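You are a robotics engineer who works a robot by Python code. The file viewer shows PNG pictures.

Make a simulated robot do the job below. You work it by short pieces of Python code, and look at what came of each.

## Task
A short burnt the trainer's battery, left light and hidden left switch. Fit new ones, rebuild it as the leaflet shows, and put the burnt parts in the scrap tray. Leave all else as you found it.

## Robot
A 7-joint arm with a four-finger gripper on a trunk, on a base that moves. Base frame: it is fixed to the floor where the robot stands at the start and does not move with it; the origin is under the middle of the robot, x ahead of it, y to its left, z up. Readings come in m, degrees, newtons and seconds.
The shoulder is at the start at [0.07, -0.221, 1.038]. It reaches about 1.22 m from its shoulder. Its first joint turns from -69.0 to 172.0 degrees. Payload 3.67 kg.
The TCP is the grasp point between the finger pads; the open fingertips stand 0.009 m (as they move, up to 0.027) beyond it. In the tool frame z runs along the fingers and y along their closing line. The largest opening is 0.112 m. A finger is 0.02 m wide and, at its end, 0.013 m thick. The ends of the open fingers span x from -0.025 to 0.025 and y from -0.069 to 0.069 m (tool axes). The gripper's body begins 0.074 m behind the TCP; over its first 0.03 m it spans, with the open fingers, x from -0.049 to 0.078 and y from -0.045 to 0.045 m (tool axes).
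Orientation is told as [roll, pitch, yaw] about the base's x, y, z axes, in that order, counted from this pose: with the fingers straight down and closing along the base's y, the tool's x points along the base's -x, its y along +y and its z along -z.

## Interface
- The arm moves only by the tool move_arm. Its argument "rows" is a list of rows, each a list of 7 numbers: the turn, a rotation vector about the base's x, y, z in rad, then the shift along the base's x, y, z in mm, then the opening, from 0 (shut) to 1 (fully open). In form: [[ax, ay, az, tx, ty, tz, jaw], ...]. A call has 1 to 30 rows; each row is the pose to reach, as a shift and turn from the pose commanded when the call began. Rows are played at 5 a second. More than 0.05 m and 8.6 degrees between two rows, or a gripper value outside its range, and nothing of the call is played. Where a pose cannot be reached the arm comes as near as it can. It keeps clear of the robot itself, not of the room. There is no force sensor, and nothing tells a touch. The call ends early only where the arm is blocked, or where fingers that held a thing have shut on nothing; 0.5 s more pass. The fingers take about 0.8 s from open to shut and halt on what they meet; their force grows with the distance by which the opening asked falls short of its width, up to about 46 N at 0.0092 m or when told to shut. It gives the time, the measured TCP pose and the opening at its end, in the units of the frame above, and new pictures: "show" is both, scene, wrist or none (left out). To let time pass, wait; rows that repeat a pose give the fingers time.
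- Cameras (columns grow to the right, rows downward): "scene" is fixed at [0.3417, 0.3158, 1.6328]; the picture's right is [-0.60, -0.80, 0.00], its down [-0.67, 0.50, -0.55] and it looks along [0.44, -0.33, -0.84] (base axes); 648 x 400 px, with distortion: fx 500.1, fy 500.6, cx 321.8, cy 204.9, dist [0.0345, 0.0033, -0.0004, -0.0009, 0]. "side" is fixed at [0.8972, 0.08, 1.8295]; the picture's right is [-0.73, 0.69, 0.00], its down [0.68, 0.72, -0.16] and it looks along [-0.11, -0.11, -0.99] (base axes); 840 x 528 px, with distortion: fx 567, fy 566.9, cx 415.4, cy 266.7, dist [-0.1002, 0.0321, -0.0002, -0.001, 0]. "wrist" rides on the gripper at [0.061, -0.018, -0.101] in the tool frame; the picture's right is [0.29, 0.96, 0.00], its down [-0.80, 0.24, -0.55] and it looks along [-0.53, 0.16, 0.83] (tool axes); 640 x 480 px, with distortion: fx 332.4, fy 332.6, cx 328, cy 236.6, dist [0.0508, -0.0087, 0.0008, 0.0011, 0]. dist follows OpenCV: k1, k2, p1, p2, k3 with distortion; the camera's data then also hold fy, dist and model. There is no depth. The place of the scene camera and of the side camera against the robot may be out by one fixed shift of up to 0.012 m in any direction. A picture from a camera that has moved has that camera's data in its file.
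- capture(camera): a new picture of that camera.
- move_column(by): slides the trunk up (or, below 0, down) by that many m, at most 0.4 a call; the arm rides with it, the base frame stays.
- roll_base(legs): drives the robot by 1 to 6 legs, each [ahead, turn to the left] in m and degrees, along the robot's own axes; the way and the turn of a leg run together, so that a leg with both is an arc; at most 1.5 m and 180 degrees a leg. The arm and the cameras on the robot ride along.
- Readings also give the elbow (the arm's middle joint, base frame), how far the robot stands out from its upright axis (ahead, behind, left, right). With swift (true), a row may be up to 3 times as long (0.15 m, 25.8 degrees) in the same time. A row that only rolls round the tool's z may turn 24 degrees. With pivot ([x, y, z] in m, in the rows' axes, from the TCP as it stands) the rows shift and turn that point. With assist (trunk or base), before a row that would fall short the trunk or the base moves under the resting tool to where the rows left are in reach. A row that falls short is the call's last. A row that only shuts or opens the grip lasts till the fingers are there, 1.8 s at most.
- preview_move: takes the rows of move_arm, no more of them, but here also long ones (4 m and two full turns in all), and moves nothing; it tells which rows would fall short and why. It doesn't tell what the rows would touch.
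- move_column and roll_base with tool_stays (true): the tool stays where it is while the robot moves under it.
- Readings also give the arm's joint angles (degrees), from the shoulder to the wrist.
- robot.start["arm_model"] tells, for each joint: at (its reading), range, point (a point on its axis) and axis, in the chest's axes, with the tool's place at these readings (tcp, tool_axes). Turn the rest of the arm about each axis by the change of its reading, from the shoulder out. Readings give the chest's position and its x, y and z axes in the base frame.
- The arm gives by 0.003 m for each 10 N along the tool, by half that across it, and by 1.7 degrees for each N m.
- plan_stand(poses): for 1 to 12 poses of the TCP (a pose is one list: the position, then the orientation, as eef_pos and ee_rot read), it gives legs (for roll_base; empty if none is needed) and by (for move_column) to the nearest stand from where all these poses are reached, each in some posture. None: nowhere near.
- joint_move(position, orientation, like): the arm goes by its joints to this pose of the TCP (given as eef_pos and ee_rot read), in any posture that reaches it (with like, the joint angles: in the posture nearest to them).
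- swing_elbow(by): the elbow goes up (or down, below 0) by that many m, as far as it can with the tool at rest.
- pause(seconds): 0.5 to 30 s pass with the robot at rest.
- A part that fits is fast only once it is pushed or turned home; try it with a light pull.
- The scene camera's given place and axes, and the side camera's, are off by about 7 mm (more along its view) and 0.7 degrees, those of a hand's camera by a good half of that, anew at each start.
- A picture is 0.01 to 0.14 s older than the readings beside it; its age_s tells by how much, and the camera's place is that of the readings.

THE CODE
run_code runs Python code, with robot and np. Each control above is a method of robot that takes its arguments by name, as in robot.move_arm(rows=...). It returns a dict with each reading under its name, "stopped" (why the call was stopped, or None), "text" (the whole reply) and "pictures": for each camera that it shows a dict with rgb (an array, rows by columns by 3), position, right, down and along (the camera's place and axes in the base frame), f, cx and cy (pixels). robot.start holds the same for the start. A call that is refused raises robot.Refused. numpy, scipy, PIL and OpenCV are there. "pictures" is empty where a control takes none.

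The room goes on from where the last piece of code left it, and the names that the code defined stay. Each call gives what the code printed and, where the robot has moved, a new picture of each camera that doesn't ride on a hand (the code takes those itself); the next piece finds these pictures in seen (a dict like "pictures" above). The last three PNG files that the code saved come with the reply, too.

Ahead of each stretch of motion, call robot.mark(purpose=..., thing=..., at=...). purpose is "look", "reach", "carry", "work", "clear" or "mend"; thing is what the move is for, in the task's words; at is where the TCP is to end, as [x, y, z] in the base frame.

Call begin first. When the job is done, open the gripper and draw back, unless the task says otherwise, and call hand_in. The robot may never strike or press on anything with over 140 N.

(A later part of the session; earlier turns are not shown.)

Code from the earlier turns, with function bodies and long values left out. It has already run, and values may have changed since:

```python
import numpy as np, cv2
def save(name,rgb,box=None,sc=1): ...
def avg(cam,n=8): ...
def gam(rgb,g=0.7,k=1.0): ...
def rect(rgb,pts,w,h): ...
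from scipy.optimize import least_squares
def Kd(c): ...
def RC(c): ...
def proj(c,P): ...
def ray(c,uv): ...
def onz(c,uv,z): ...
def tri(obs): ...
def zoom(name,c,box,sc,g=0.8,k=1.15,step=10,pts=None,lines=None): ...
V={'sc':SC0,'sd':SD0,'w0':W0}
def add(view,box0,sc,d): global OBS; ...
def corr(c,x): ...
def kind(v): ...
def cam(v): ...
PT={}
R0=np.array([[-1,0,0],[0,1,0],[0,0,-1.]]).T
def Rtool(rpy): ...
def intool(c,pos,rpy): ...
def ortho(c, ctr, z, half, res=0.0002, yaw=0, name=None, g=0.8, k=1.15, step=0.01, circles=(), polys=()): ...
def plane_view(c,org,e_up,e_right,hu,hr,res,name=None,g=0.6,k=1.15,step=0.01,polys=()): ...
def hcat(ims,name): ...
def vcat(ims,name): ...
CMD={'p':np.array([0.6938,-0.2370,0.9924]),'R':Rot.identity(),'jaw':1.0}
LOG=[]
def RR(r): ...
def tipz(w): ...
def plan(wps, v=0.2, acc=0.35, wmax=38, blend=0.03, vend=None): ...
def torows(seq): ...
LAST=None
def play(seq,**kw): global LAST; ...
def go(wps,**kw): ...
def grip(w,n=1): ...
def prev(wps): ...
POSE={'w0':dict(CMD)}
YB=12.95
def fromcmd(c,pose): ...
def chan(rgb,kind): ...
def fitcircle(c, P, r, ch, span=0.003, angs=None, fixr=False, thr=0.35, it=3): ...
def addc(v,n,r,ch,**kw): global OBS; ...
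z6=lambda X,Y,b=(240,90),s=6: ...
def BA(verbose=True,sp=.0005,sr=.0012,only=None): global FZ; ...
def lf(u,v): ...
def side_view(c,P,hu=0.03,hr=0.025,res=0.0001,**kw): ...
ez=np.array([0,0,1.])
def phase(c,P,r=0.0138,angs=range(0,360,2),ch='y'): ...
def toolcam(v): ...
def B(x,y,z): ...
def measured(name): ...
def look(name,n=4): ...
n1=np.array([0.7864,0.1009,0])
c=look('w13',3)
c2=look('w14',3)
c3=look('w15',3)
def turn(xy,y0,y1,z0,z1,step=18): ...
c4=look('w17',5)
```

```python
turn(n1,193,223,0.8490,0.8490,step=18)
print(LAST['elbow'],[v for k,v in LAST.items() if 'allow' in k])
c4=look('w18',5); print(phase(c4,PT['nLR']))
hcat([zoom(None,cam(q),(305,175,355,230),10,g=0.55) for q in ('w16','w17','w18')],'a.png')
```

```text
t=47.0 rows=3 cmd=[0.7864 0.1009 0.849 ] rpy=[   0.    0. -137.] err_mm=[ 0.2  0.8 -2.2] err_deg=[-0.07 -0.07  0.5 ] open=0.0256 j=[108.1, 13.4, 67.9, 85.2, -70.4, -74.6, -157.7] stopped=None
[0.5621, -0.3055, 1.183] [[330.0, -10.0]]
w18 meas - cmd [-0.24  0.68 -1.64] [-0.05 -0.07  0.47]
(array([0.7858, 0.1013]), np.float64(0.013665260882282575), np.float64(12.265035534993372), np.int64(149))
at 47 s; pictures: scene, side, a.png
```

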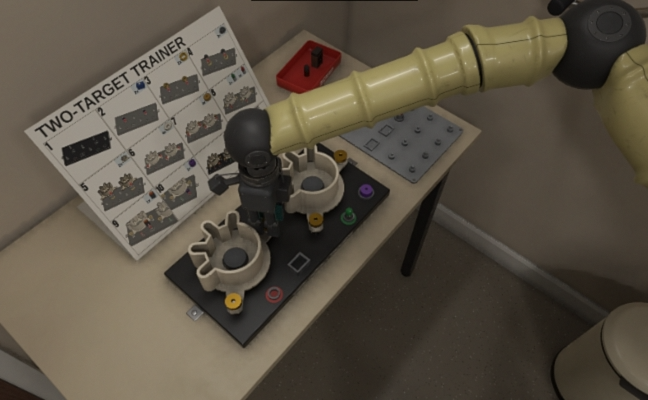

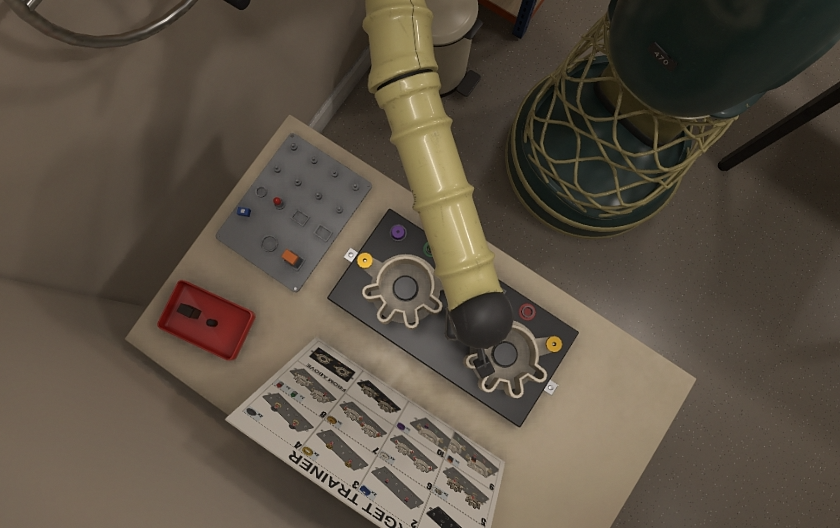

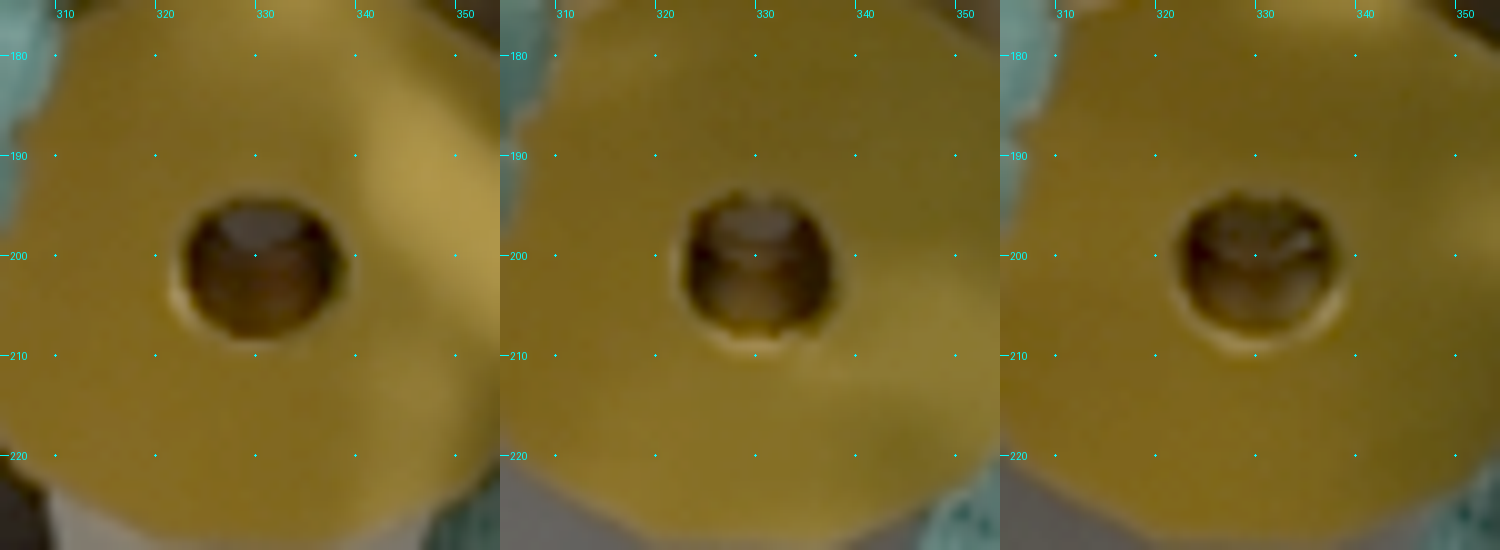

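```python
def torows(seq):
    rows=[];last=np.zeros(3)
    for p,q,j in seq:
        v=(q*CMD['R'].inv()).as_rotvec(); n=np.linalg.norm(v)
        u=v/n if n>1e-6 else (last/np.linalg.norm(last) if np.linalg.norm(last)>1e-6 else np.array([0,0,1.]))
        v=min((v+2*np.pi*k*u for k in(-1,0,1)),key=lambda a:np.linalg.norm(a-last)); last=v
        rows.append([*map(float,v),*map(float,(p-CMD['p'])*1000),float(j)])
    return rows
n1=np.array([0.7864,0.1010,0])
play([(n1+ez*0.8465,CMD['R'],0.031/0.112)]*2)
c=look('w19',3); print(phase(c,PT['nLR']+ez*0.0006))
```

```text
t=47.6 rows=2 cmd=[0.7864 0.101  0.8465] rpy=[   0.    0. -137.] err_mm=[ 1.1  0.  -0.3] err_deg=[-0.07 -0.07  0.1 ] open=0.0307 j=[108.1, 13.4, 67.7, 85.2, -70.3, -74.5, -157.4] stopped=None
w19 meas - cmd [ 0.75  0.03 -0.36] [-0.02 -0.07  0.03]
(array([0.7865, 0.1017]), np.float64(0.013585416971553584), np.float64(11.790805167309745), np.int64(146))
at 48 s; pictures: scene, side
```

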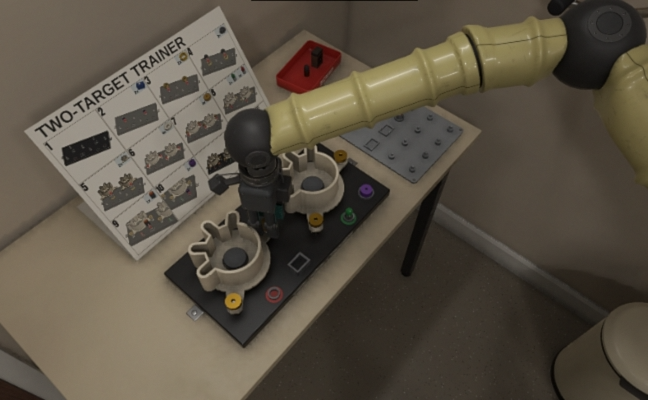

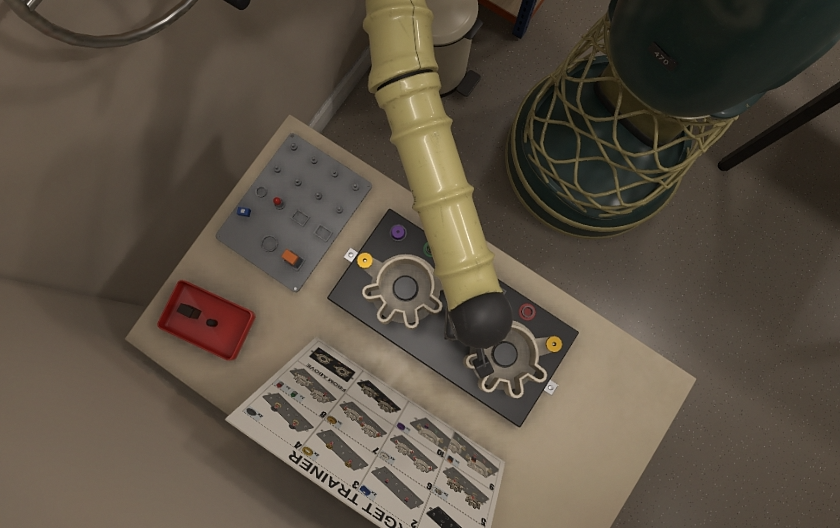

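```python
turn(n1,223,-137,0.8465,0.8462,step=16)
print(LAST['elbow'],[v for k,v in LAST.items() if 'allow' in k])
c=look('w20',3); print(phase(c,PT['nLR']+ez*0.0006))
zoom('b.png',c,(0,0,640,480),2.2,step=20)
```

```text
t=52.7 rows=24 cmd=[0.7864 0.101  0.8462] rpy=[   0.    0. -137.] err_mm=[ 0.  -1.1 -1.1] err_deg=[ 0.15  0.14 -0.1 ] open=0.0307 j=[135.0, -16.6, 18.0, 85.2, -1.7, -47.6, 162.5] stopped=None
[0.4456, -0.0581, 1.3637] [[0.0, -360.0]]
w20 meas - cmd [-0.05  0.06 -0.77] [ 0.09  0.08 -0.1 ]
(array([0.7865, 0.1013]), np.float64(0.013561026414163532), np.float64(11.772319571673986), np.int64(148))
at 53 s; pictures: scene, side, b.png
```

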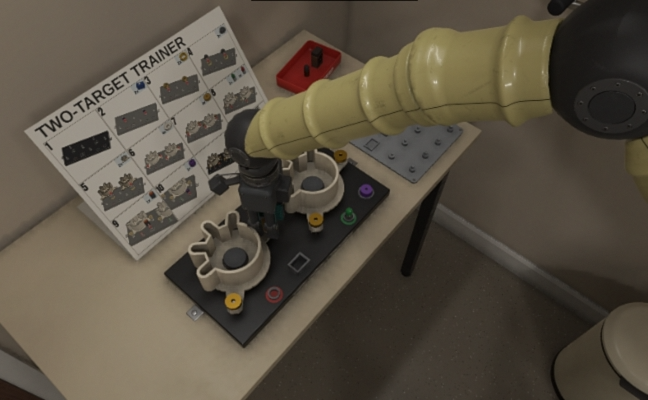

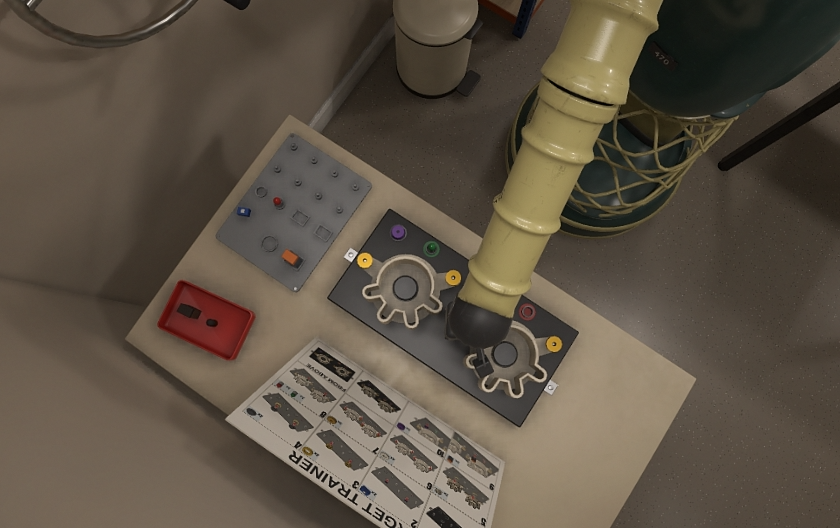

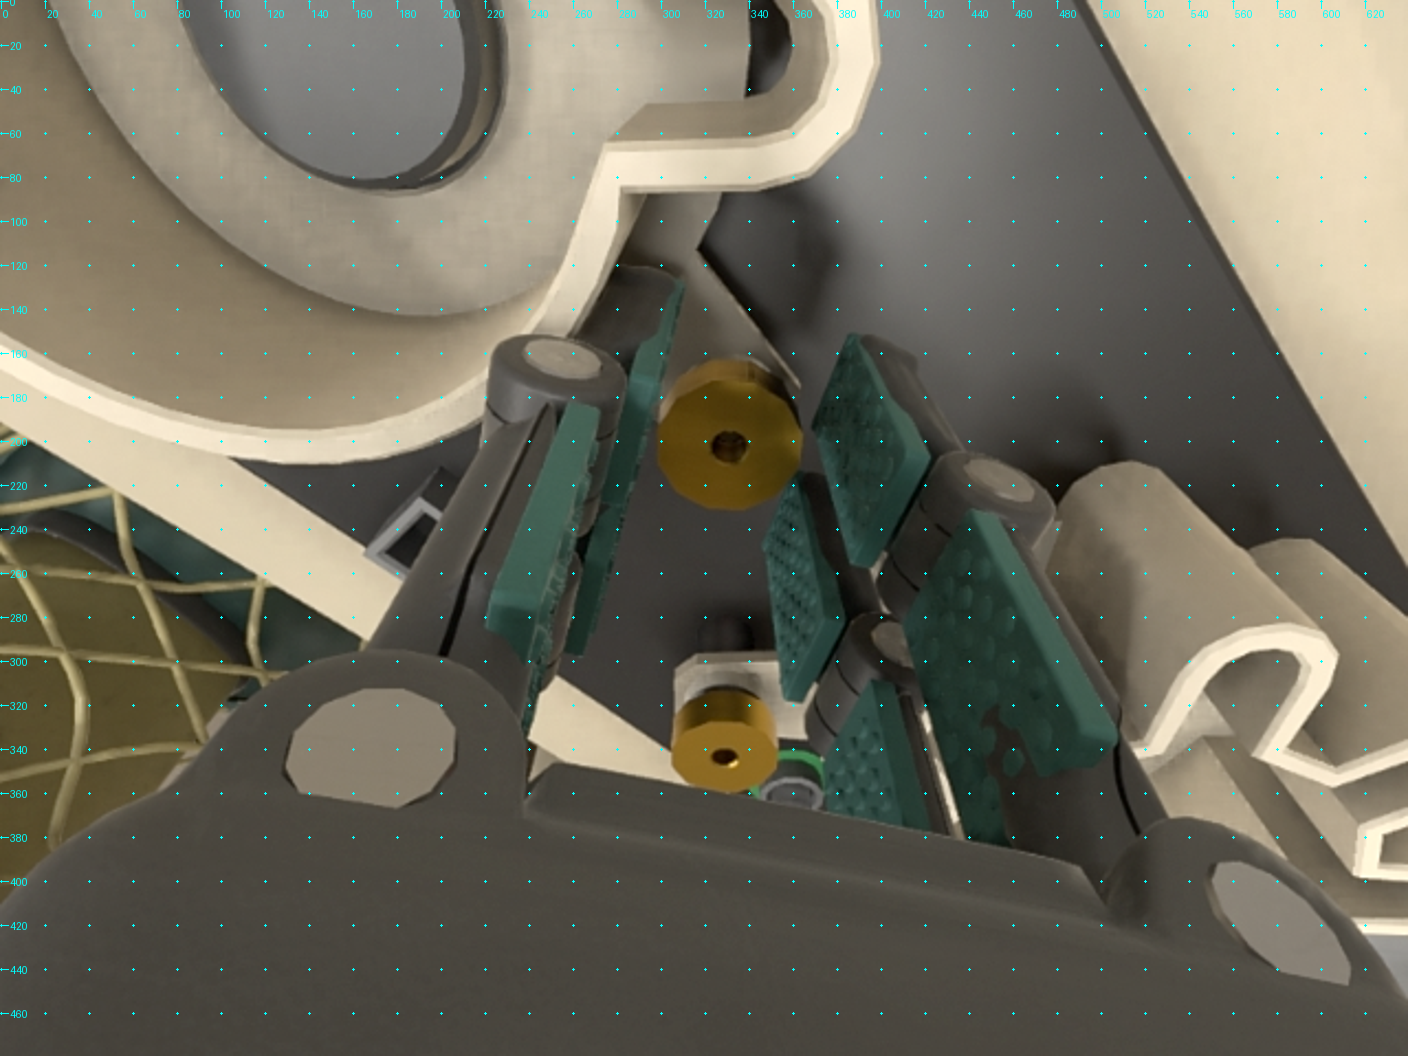

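```python
grip(0.019)
y=-137; z=0.8462
for k,(y2,z2) in enumerate([(-17,0.8487),(133,0.8490),(223,0.8492)]):
    turn(n1,y,y2,z,z2,step=16); y,z=y2,z2
    c=look(f'w21_{k}',3); print(phase(c,PT['nLR']+ez*0.001))
    dz=POSE[f'w21_{k}']['m']['p'][2]-z
    if dz>-0.0009: print('free?'); break
hcat([zoom(None,cam(q),(305,175,355,230),8,g=0.55) for q in ['w20']+[f'w21_{i}' for i in range(k+1)]],'a.png')
```

```text
t=53.8 rows=1 cmd=[0.7864 0.101  0.8462] rpy=[   0.    0. -137.] err_mm=[ 0.  -1.2 -0.6] err_deg=[ 0.14 -0.01 -0.1 ] open=0.025 j=[135.2, -16.7, 17.9, 85.2, -1.6, -47.5, 162.5] stopped=None
t=56.0 rows=9 cmd=[0.7864 0.101  0.8487] rpy=[  0.   0. -17.] err_mm=[ 0.6 -0.4 -1.6] err_deg=[-0.29  0.09 -0.2 ] open=0.025 j=[125.4, 0.6, 40.2, 85.1, -40.3, -55.6, 68.4] stopped=None
w21_0 meas - cmd [ 0.13 -0.19 -1.9 ] [-0.19  0.01 -0.12]
(array([0.7863, 0.1006]), np.float64(0.013627969428662321), np.float64(12.28344322452334), np.int64(135))
t=58.6 rows=11 cmd=[0.7864 0.101  0.849 ] rpy=[  0.   0. 133.] err_mm=[-0.4  0.5 -1.1] err_deg=[-0.14  0.    0.4 ] open=0.025 j=[111.9, 11.6, 62.1, 85.2, -65.3, -70.5, -69.5] stopped=None
w21_1 meas - cmd [ 0.03  0.75 -1.13] [-0.05 -0.04  0.38]
(array([0.7863, 0.102 ]), np.float64(0.0137818960818422), np.float64(12.65105876189446), np.int64(163))
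t=60.3 rows=7 cmd=[0.7864 0.101  0.8492] rpy=[   0.    0. -137.] err_mm=[-0.4  0.5 -1. ] err_deg=[-0.07 -0.07  0.2 ] open=0.025 j=[105.7, 14.3, 71.4, 85.3, -73.4, -77.2, -156.6] stopped=None
w21_2 meas - cmd [-0.3   0.15 -0.55] [-0.04 -0.09  0.22]
(array([0.7857, 0.1007]), np.float64(0.013776165960339176), np.float64(12.147718370181662), np.int64(139))
free?
at 60 s; pictures: scene, side, a.png
```

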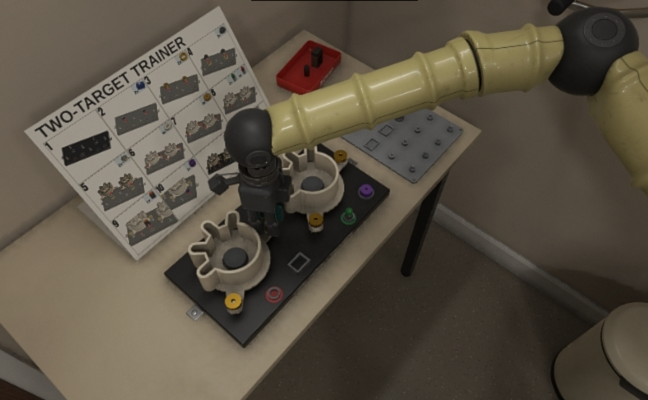

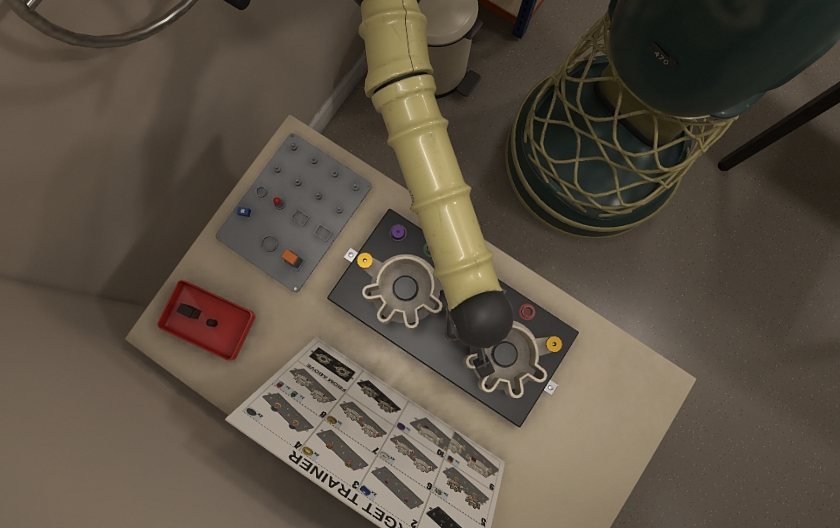

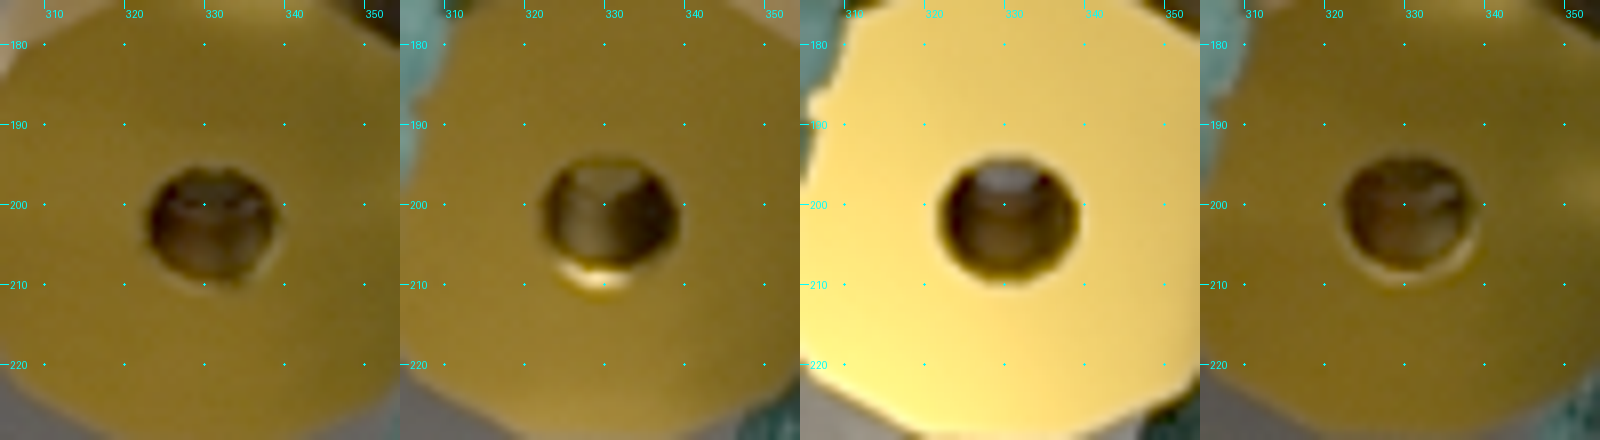

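```python
play([(n1+ez*0.8508,CMD['R'],CMD['jaw']),(n1+ez*0.8522,CMD['R'],CMD['jaw'])])
c=look('w22',3); print(phase(c,PT['nLR']+ez*0.002))
hcat([zoom(None,cam(q),(270,120,390,240),4,g=0.6) for q in ['w18','w21_2','w22']],'a.png')
```

```text
t=60.9 rows=2 cmd=[0.7864 0.101  0.8522] rpy=[   0.    0. -137.] err_mm=[-0.4  0.5 -4. ] err_deg=[-0.21 -0.06  0.3 ] open=0.025 j=[105.7, 14.3, 71.4, 85.3, -73.3, -77.2, -156.7] stopped=None
w22 meas - cmd [-0.23  0.1  -3.53] [-0.09 -0.06  0.29]
(array([0.786 , 0.1011]), np.float64(0.013663455727692304), np.float64(12.42515814493847), np.int64(134))
at 61 s; pictures: scene, side, a.png
```

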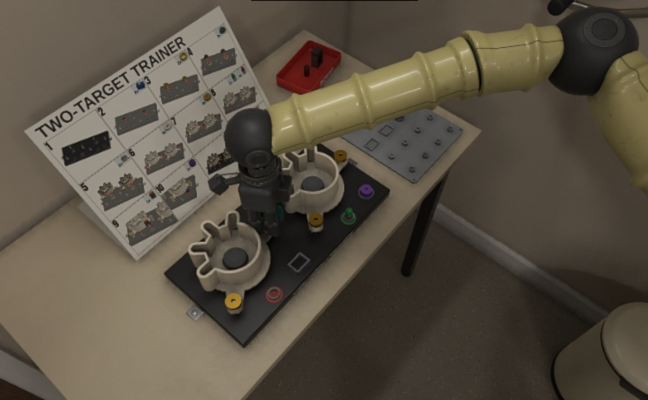

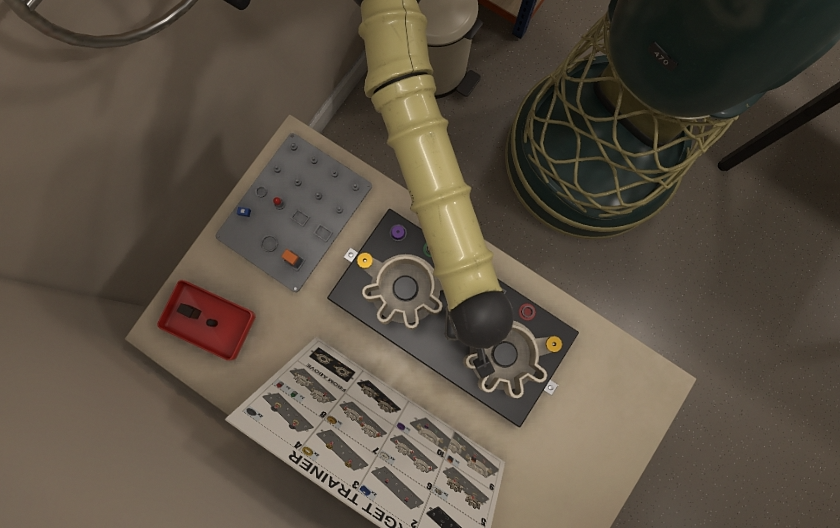

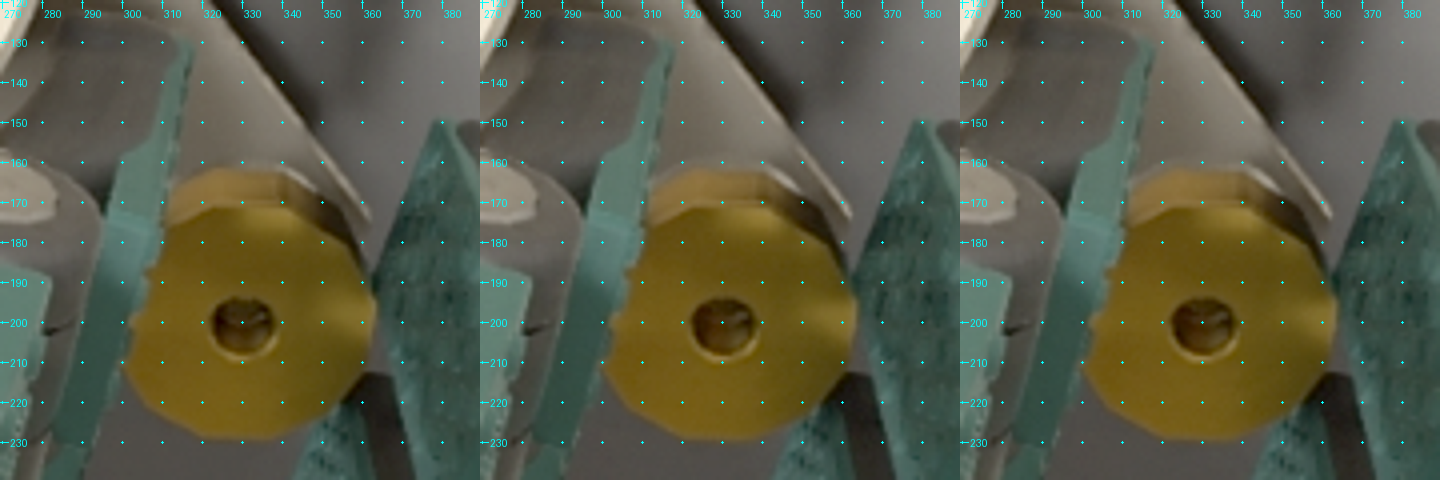

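```python
def track(v0,v1,pts):
    g0=cv2.cvtColor(V[v0]['rgb'],cv2.COLOR_RGB2GRAY); g1=cv2.cvtColor(V[v1]['rgb'],cv2.COLOR_RGB2GRAY)
    p0=np.float32([p[:2] for p in pts]).reshape(-1,1,2)
    p1,st,er=cv2.calcOpticalFlowPyrLK(g0,g1,p0,None,winSize=(17,17),maxLevel=2,criteria=(3,50,1e-3))
    c=cam(v0); P=np.array([onz(c,np.array(p[:2],float),p[2]) for p in pts])
    o=least_squares(lambda x:np.r_[(proj(corr(c,x),P)-p1.reshape(-1,2)).ravel()/.2,x[3:]/.005],np.zeros(6),x_scale=.001,loss='soft_l1')
    c2=corr(c,o.x); tcp=RC(c)@(POSE[v0]['m']['p']-c['position'])
    return np.round((c2['position']+RC(c2).T@tcp-POSE[v0]['m']['p'])*1000,2),np.round(np.degrees(o.x[3:]),2),round(o.cost,1)
TP=[(274,65,.8558),(281,86,.8558),(395,25,.8558),(525,342,.8558),(603,298,.8558),(572,342,.8558),(607,355,.8558),(167,250,.797),(317,112,.804),(329,343,.8263)]
print(track('w18','w21_2',TP),track('w21_2','w22',TP))
play([(n1+ez*0.8475,CMD['R'],CMD['jaw']),(n1+ez*0.8475,CMD['R'],0.031/0.112)])
turn(n1,223,-137,0.8475,0.8472,step=16)
grip(0.019)
y=-137; z=0.8472
for k,(y2,z2) in enumerate([(-47,0.8500),(133,0.8506),(223,0.8510)]):
    turn(n1,y,y2,z,z2,step=16); y,z=y2,z2
    c=look(f'w23_{k}',3); print(phase(c,PT['nLR']+ez*0.002))
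    dz=POSE[f'w23_{k}']['m']['p'][2]-z
    if dz>-0.0007: print('free?'); break
hcat([zoom(None,cam(q),(305,175,355,230),8,g=0.55) for q in ['w22']+[f'w23_{i}' for i in range(k+1)]],'a.png')
```

```text
(array([-0.19, -0.15,  0.48]), array([-0.03,  0.03, -0.12]), np.float64(1.5)) (array([ 0.01, -0.  ,  0.02]), array([ 0.01, -0.02,  0.09]), np.float64(0.7))
t=61.8 rows=2 cmd=[0.7864 0.101  0.8475] rpy=[   0.    0. -137.] err_mm=[ 0.6 -1.3  1.1] err_deg=[ 0.14 -0.    0.  ] open=0.0316 j=[105.8, 14.3, 71.2, 85.2, -73.1, -77.0, -156.6] stopped=None
t=67.1 rows=24 cmd=[0.7864 0.101  0.8472] rpy=[   0.    0. -137.] err_mm=[ 0.1 -1.  -0.6] err_deg=[ 0.28 -0.01 -0.2 ] open=0.0316 j=[135.0, -15.6, 19.0, 85.4, -3.7, -47.6, 164.0] stopped=None
t=67.8 rows=1 cmd=[0.7864 0.101  0.8472] rpy=[   0.    0. -137.] err_mm=[-0.2 -0.5  0.6] err_deg=[0.21 0.06 0.3 ] open=0.0258 j=[135.0, -15.5, 19.1, 85.3, -3.8, -47.7, 163.7] stopped=None
t=69.6 rows=7 cmd=[0.7864 0.101  0.85  ] rpy=[  0.   0. -47.] err_mm=[ 1.5  0.2 -0.9] err_deg=[-0.2   0.36  0.2 ] open=0.0258 j=[127.8, -2.3, 35.8, 85.0, -33.3, -53.4, 93.7] stopped=None
w23_0 meas - cmd [ 0.74  0.73 -1.19] [-0.08  0.23  0.16]
(array([0.7869, 0.1017]), np.float64(0.01369084487040325), np.float64(12.046319089018093), np.int64(131))
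t=72.5 rows=13 cmd=[0.7864 0.101  0.8506] rpy=[  0.   0. 133.] err_mm=[-0.1  0.  -1.5] err_deg=[0.08 0.21 0.3 ] open=0.0252 j=[111.4, 12.0, 63.2, 85.0, -65.6, -71.4, -69.3] stopped=None
w23_1 meas - cmd [ 0.27  0.1  -1.01] [0.01 0.18 0.29]
(array([0.7864, 0.1014]), np.float64(0.01380012551078057), np.float64(12.457846666385816), np.int64(153))
t=74.2 rows=7 cmd=[0.7864 0.101  0.851 ] rpy=[   0.    0. -137.] err_mm=[-0.1 -0.1 -1.5] err_deg=[0.15 0.14 0.  ] open=0.0252 j=[105.6, 14.4, 71.7, 85.1, -73.1, -77.4, -156.6] stopped=None
w23_2 meas - cmd [ 0.08 -0.38 -1.66] [ 0.06  0.09 -0.03]
(array([0.7863, 0.1007]), np.float64(0.013689210370897173), np.float64(11.808172204680464), np.int64(129))
at 74 s; pictures: scene, side, a.png
```

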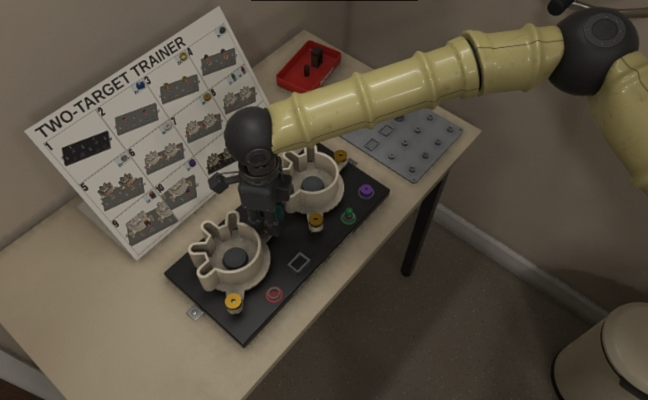

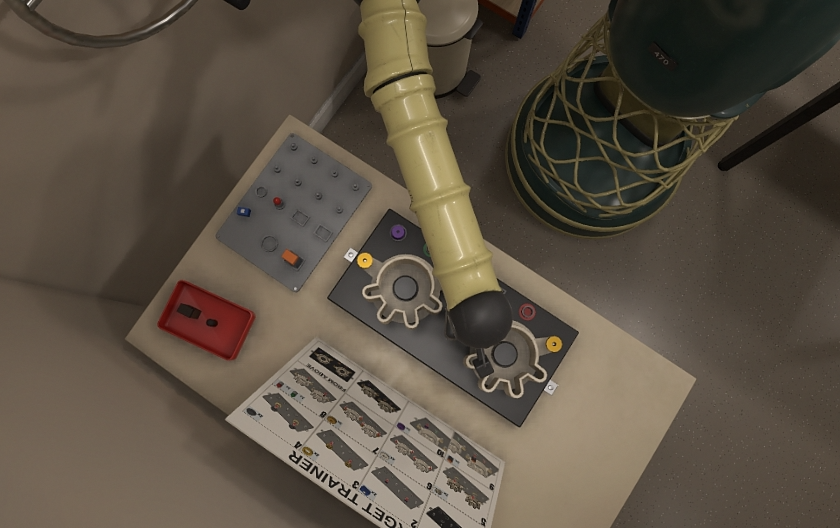

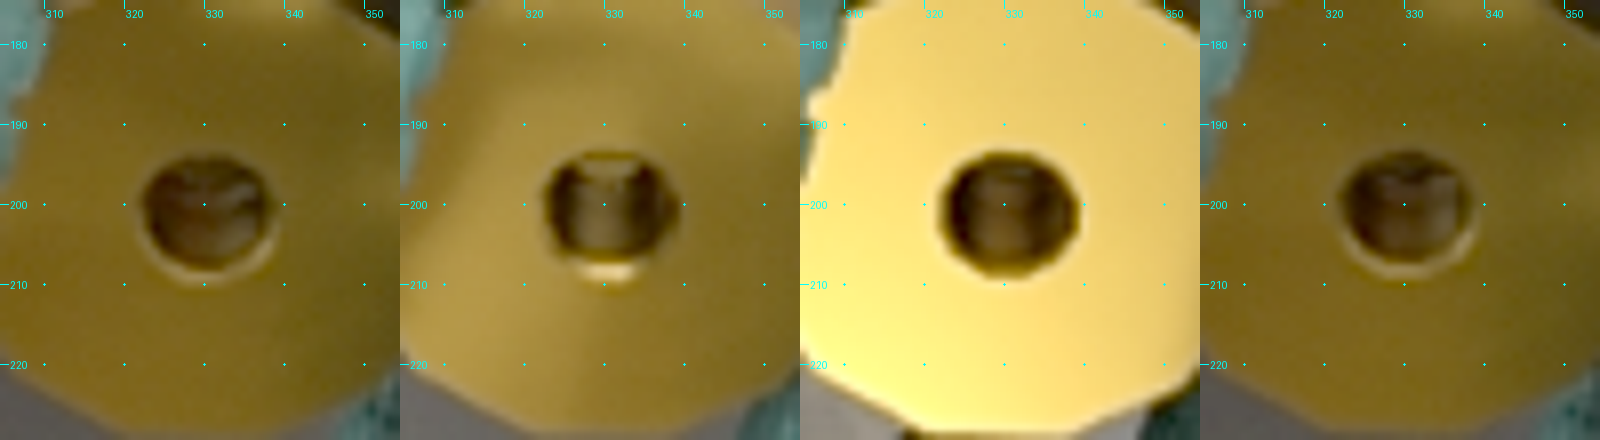

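```python
def nut_in_tool(v,z=0.0195):
    q=toolcam(v); 
    # flip to a z-up tool frame (as base at zero yaw)
    for k in('position','right','down','along'): q[k]=R0@np.array(q[k])
    xy,r,ph,n=phase(q,np.array([0,0,-z]))
    return np.round(xy*1000,2),round(r*1000,2),round(ph,1)
for v in('w19','w20','w21_2','w22','w23_2'): print(v,track('w18',v,TP),nut_in_tool(v))
for v in('w13','w14','w15','w16','w17','w18','w21_0','w21_1','w23_0','w23_1'): print(v,nut_in_tool(v),POSE[v]['m']['p'][2])
```

```text
w19 (array([ 0.47, -0.4 , -1.  ]), array([ 0.01,  0.14, -0.22]), np.float64(6.2)) (array([ 0.16, -0.93]), np.float64(13.61), np.float64(28.5))
w20 (array([-0.22,  0.04, -1.52]), array([-0.17,  0.46, -0.2 ]), np.float64(5.0)) (array([0.27, 0.13]), np.float64(13.67), np.float64(28.5))
w21_2 (array([-0.19, -0.15,  0.48]), array([-0.03,  0.03, -0.12]), np.float64(1.5)) (array([-0.33, -0.3 ]), np.float64(13.57), np.float64(29.1))
w22 (array([-0.17, -0.14,  0.51]), array([-0.03,  0.02, -0.03]), np.float64(0.7)) (array([-0.34, -0.3 ]), np.float64(13.57), np.float64(29.0))
w23_2 (array([-0.07, -0.28,  2.1 ]), array([-0.1 ,  0.46, -0.18]), np.float64(4.3)) (array([-0.66, -0.39]), np.float64(13.51), np.float64(28.7))
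w13 (array([-0.39, -0.53]), np.float64(13.52), np.float64(29.1)) 0.8465433890245956
w14 (array([ 0.11, -0.31]), np.float64(13.52), np.float64(29.2)) 0.8463948058327855
w15 (array([-0.13, -0.32]), np.float64(13.56), np.float64(28.3)) 0.8466949140674427
w16 (array([-0.26, -0.32]), np.float64(13.53), np.float64(28.1)) 0.8469681157559957
w17 (array([-0.28, -0.29]), np.float64(13.44), np.float64(28.1)) 0.8468260816649513
w18 (array([-0.38, -0.38]), np.float64(13.51), np.float64(28.9)) 0.8473575226585969
w21_0 (array([-0.21, -0.22]), np.float64(13.63), np.float64(29.4)) 0.8467955200124575
w21_1 (array([-0.26, -0.24]), np.float64(13.67), np.float64(29.1)) 0.8478672607324713
w23_0 (array([-0.63, -0.29]), np.float64(13.58), np.float64(28.8)) 0.8488124613442143
w23_1 (array([-0.61, -0.33]), np.float64(13.58), np.float64(29.2)) 0.8495886430659206
at 74 s; pictures: none, as the robot has not moved
```

```python
tot=1020; zg=0.8472; free=False
for s in range(2):
    zg+=0.0008
    play([(n1+ez*zg,CMD['R'],CMD['jaw']),(n1+ez*zg,CMD['R'],0.031/0.112)])
    turn(n1,223,-137,zg,zg-0.0003,step=18)
    grip(0.019)
    y=-137; z=zg-0.0003
    for k,(y2,z2) in enumerate([(-17,zg+0.0033),(223,zg+0.0041)]):
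        turn(n1,y,y2,z,z2,step=16); tot+=y2-y; y,z=y2,z2
        nm=f'w24_{s}{k}'; c=look(nm,2); print(tot,nut_in_tool(nm))
        dz=POSE[nm]['m']['p'][2]-z
        if dz>-0.0009: print('free?'); free=True; break
    if free: break
if y==223: print(track('w18',nm,TP))
zoom('a.png',cam(nm),(270,120,390,240),7,g=0.6)
```

```text
t=74.9 rows=2 cmd=[0.7864 0.101  0.848 ] rpy=[   0.    0. -137.] err_mm=[-0.2  0.   1.1] err_deg=[0.15 0.14 0.2 ] open=0.0317 j=[105.6, 14.4, 71.5, 85.1, -73.1, -77.3, -156.9] stopped=None
t=79.5 rows=21 cmd=[0.7864 0.101  0.8477] rpy=[   0.    0. -137.] err_mm=[ 1.7 -1.  -1.2] err_deg=[ 0.36  0.06 -0.3 ] open=0.0317 j=[134.5, -14.7, 20.0, 85.2, -5.5, -47.7, 165.2] stopped=None
t=80.2 rows=1 cmd=[0.7864 0.101  0.8477] rpy=[   0.    0. -137.] err_mm=[ 0.3  0.7 -1.3] err_deg=[ 0.01  0.14 -0.1 ] open=0.0251 j=[134.6, -14.9, 19.9, 85.1, -5.6, -47.9, 165.1] stopped=None
t=82.4 rows=9 cmd=[0.7864 0.101  0.8513] rpy=[  0.   0. -17.] err_mm=[ 0.3  0.5 -2.8] err_deg=[-0.11  0.34  0.5 ] open=0.0251 j=[124.6, 1.9, 42.1, 85.0, -42.3, -57.0, 69.1] stopped=None
w24_00 meas - cmd [ 0.48  0.65 -3.03] [-0.05  0.24  0.47]
1140 (array([ 0.12, -0.13]), np.float64(13.75), np.float64(28.3))
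t=86.0 rows=16 cmd=[0.7864 0.101  0.8521] rpy=[   0.    0. -137.] err_mm=[-0.1 -0.2 -3.3] err_deg=[-0.14  0.    0.  ] open=0.0251 j=[105.1, 14.5, 72.3, 85.2, -74.0, -78.0, -156.2] stopped=None
w24_01 meas - cmd [ 0.2   0.39 -2.96] [-0.09  0.   -0.04]
1380 (array([ 0.06, -0.19]), np.float64(13.65), np.float64(28.3))
t=86.8 rows=2 cmd=[0.7864 0.101  0.8488] rpy=[   0.    0. -137.] err_mm=[ 0.7 -1.3 -1.1] err_deg=[-0.07 -0.07  0.1 ] open=0.0316 j=[105.2, 14.5, 72.1, 85.2, -73.9, -77.8, -156.5] stopped=None
t=91.4 rows=21 cmd=[0.7864 0.101  0.8485] rpy=[   0.    0. -137.] err_mm=[-0.5 -0.2 -0.6] err_deg=[ 0.36  0.06 -0.4 ] open=0.0315 j=[134.2, -13.6, 21.3, 85.2, -7.9, -47.9, 167.0] stopped=None
t=92.1 rows=1 cmd=[0.7864 0.101  0.8485] rpy=[   0.    0. -137.] err_mm=[1.1 0.1 1. ] err_deg=[0.15 0.14 0.1 ] open=0.0256 j=[134.2, -13.6, 21.4, 85.1, -8.0, -48.2, 166.8] stopped=None
t=94.3 rows=9 cmd=[0.7864 0.101  0.8521] rpy=[  0.   0. -17.] err_mm=[0.  0.3 0.5] err_deg=[0.22 0.04 0.3 ] open=0.0256 j=[124.1, 2.8, 43.3, 85.1, -43.9, -57.6, 70.0] stopped=None
w24_10 meas - cmd [0.12 0.15 0.19] [0.14 0.02 0.33]
1500 (array([ 0.39, -0.13]), np.float64(13.55), np.float64(28.9))
free?
at 94 s; pictures: scene, side, a.png
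```

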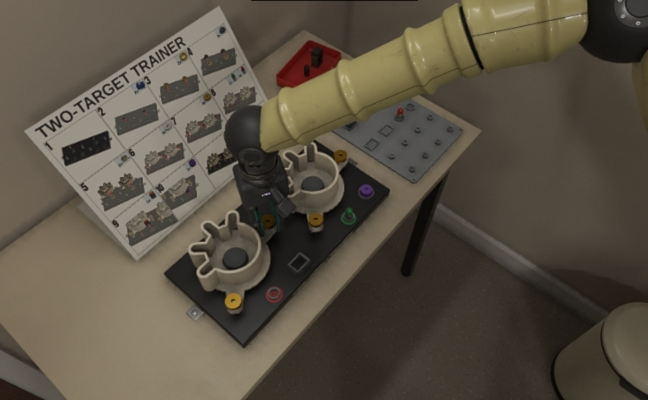

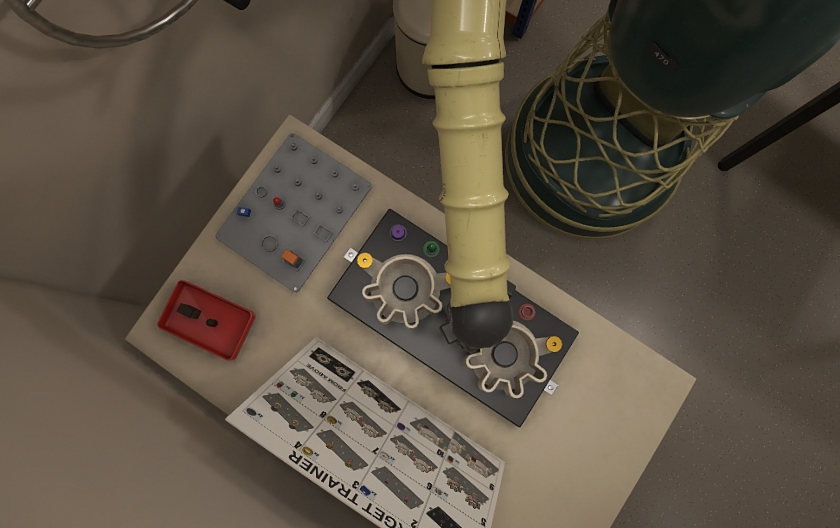

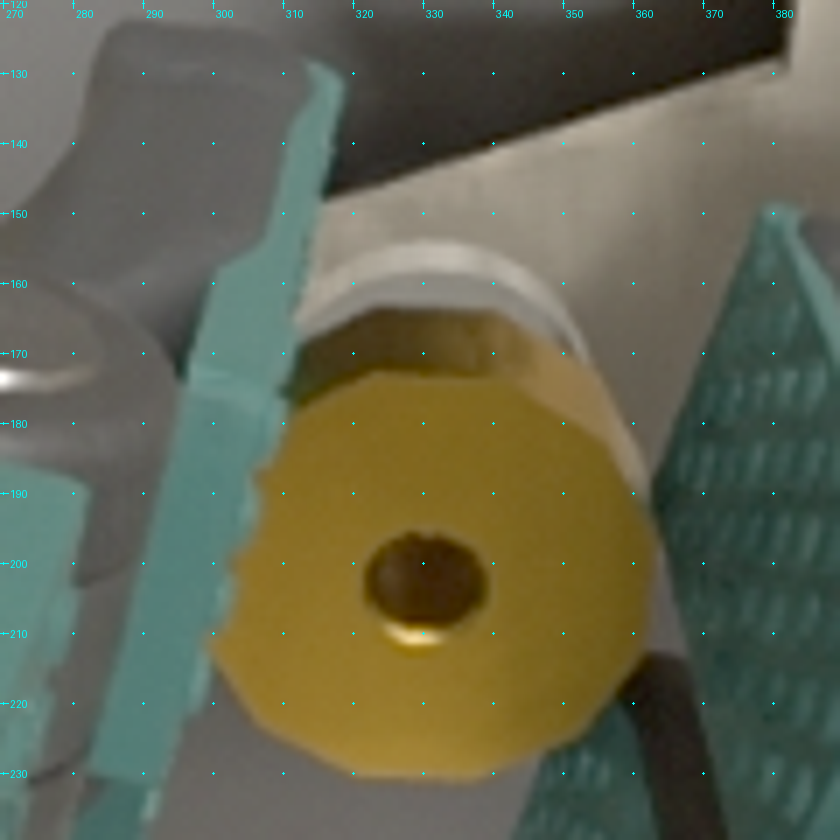

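```python
PARK={'n1':B(-0.075,0.155,0),'n2':B(-0.125,0.155,0),'w1':B(-0.075,0.22,0),'w2':B(-0.125,0.22,0)}
robot.mark(purpose='carry',thing='inner nut of the left target',at=list(PARK['n1']+ez*0.794))
play([(n1+ez*z,CMD['R'],CMD['jaw']) for z in (0.854,0.858,0.865,0.878,0.894,0.906,0.91)])
c=look('w25',5); print(nut_in_tool('w25'))
zoom('a.png',c,(250,70,420,240),6,g=0.8)
q=avg('scene',8); zoom('b.png',q,(230,160,310,250),10)
```

```text
t=96.0 rows=7 cmd=[0.7864 0.101  0.91  ] rpy=[  0.   0. -17.] err_mm=[ 0.  -0.8 -0.2] err_deg=[ 0.19 -0.06  0.1 ] open=0.0256 j=[127.2, 3.9, 45.3, 84.3, -42.2, -62.0, 69.1] stopped=None
w25 meas - cmd [ 0.04 -0.97  0.3 ] [ 0.15 -0.    0.1 ]
(array([ 0.4 , -0.11]), np.float64(13.53), np.float64(29.9))
at 96 s; pictures: scene, side, a.png, b.png
```

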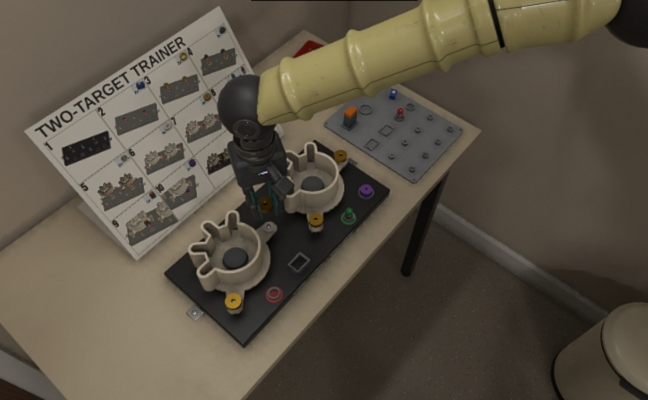

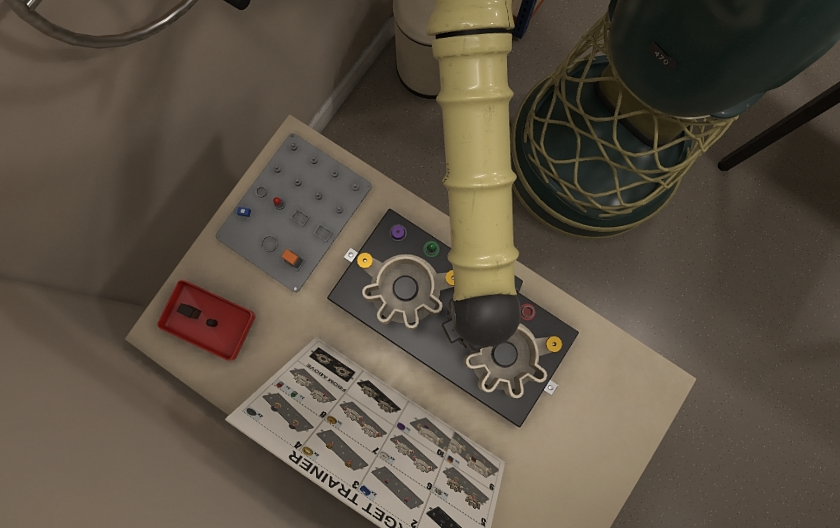

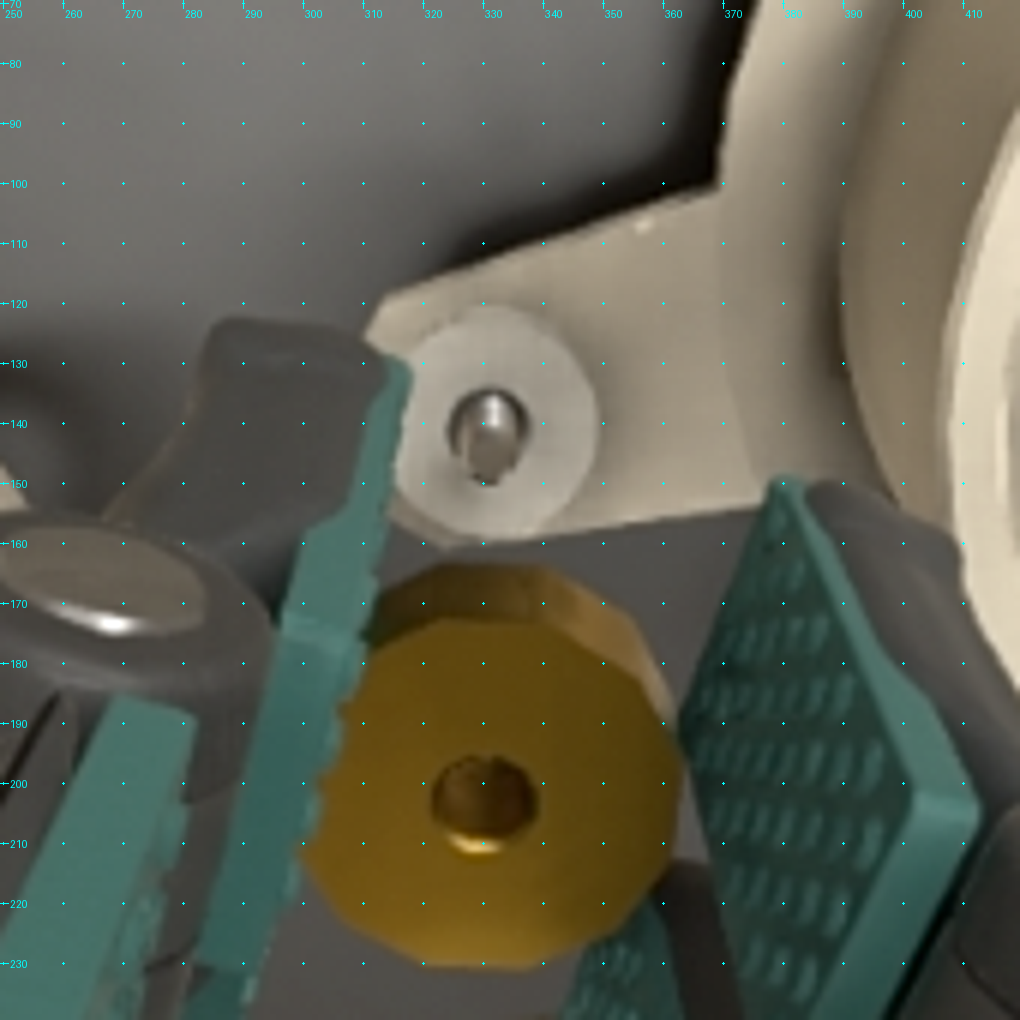

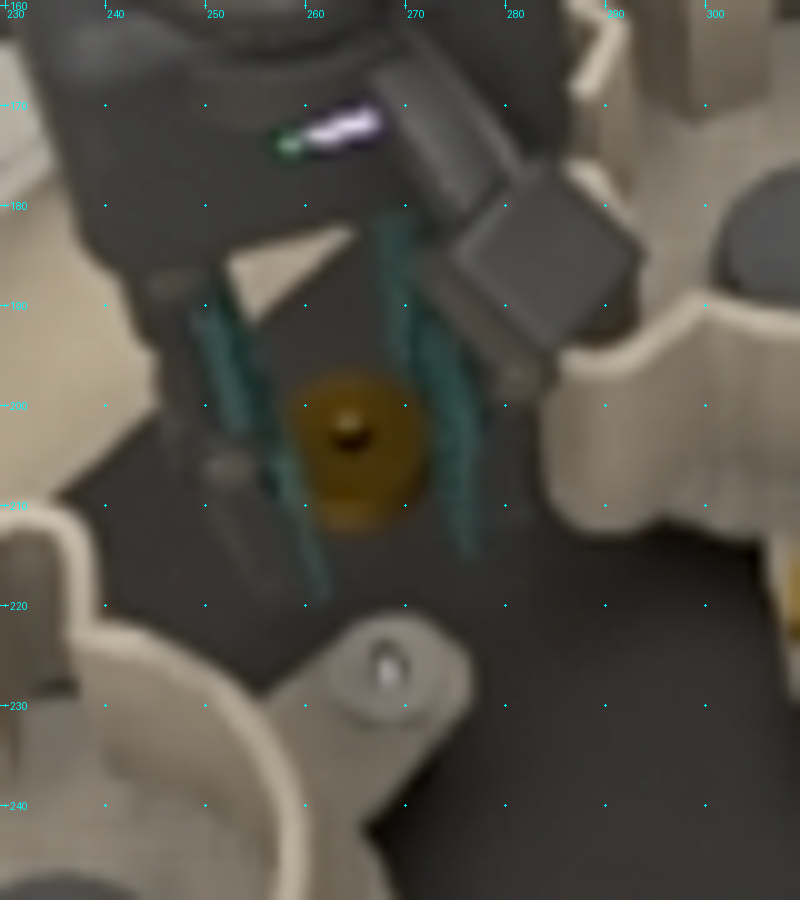

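```python
p=PARK['n1']
go([(p+ez*0.915,YB,None),(p+ez*0.7935,YB,None)],v=0.2,acc=0.3,blend=0.035)
c=look('w26',4); print(nut_in_tool('w26'))
zoom('a.png',c,(0,0,640,480),2.2,step=20)
q=avg('scene',8); u,v=proj(cam('sc'),p+ez*0.77)[0].astype(int); zoom('b.png',q,(u-35,v-35,u+35,min(v+35,400)),10)
```

```text
t=98.9 rows=13 cmd=[0.659  0.3211 0.7935] rpy=[ 0.   0.  12.9] err_mm=[-0.8 -0.1 -1.1] err_deg=[ 0.02 -0.1  -0.05] open=0.0256 j=[119.6, -14.3, 52.2, 82.5, -47.8, -55.7, 60.2] stopped=None
w26 meas - cmd [-0.08 -0.52 -0.26] [ 0.04 -0.07 -0.06]
(array([ 0.33, -0.11]), np.float64(13.52), np.float64(28.3))
at 99 s; pictures: scene, side, a.png, b.png
```

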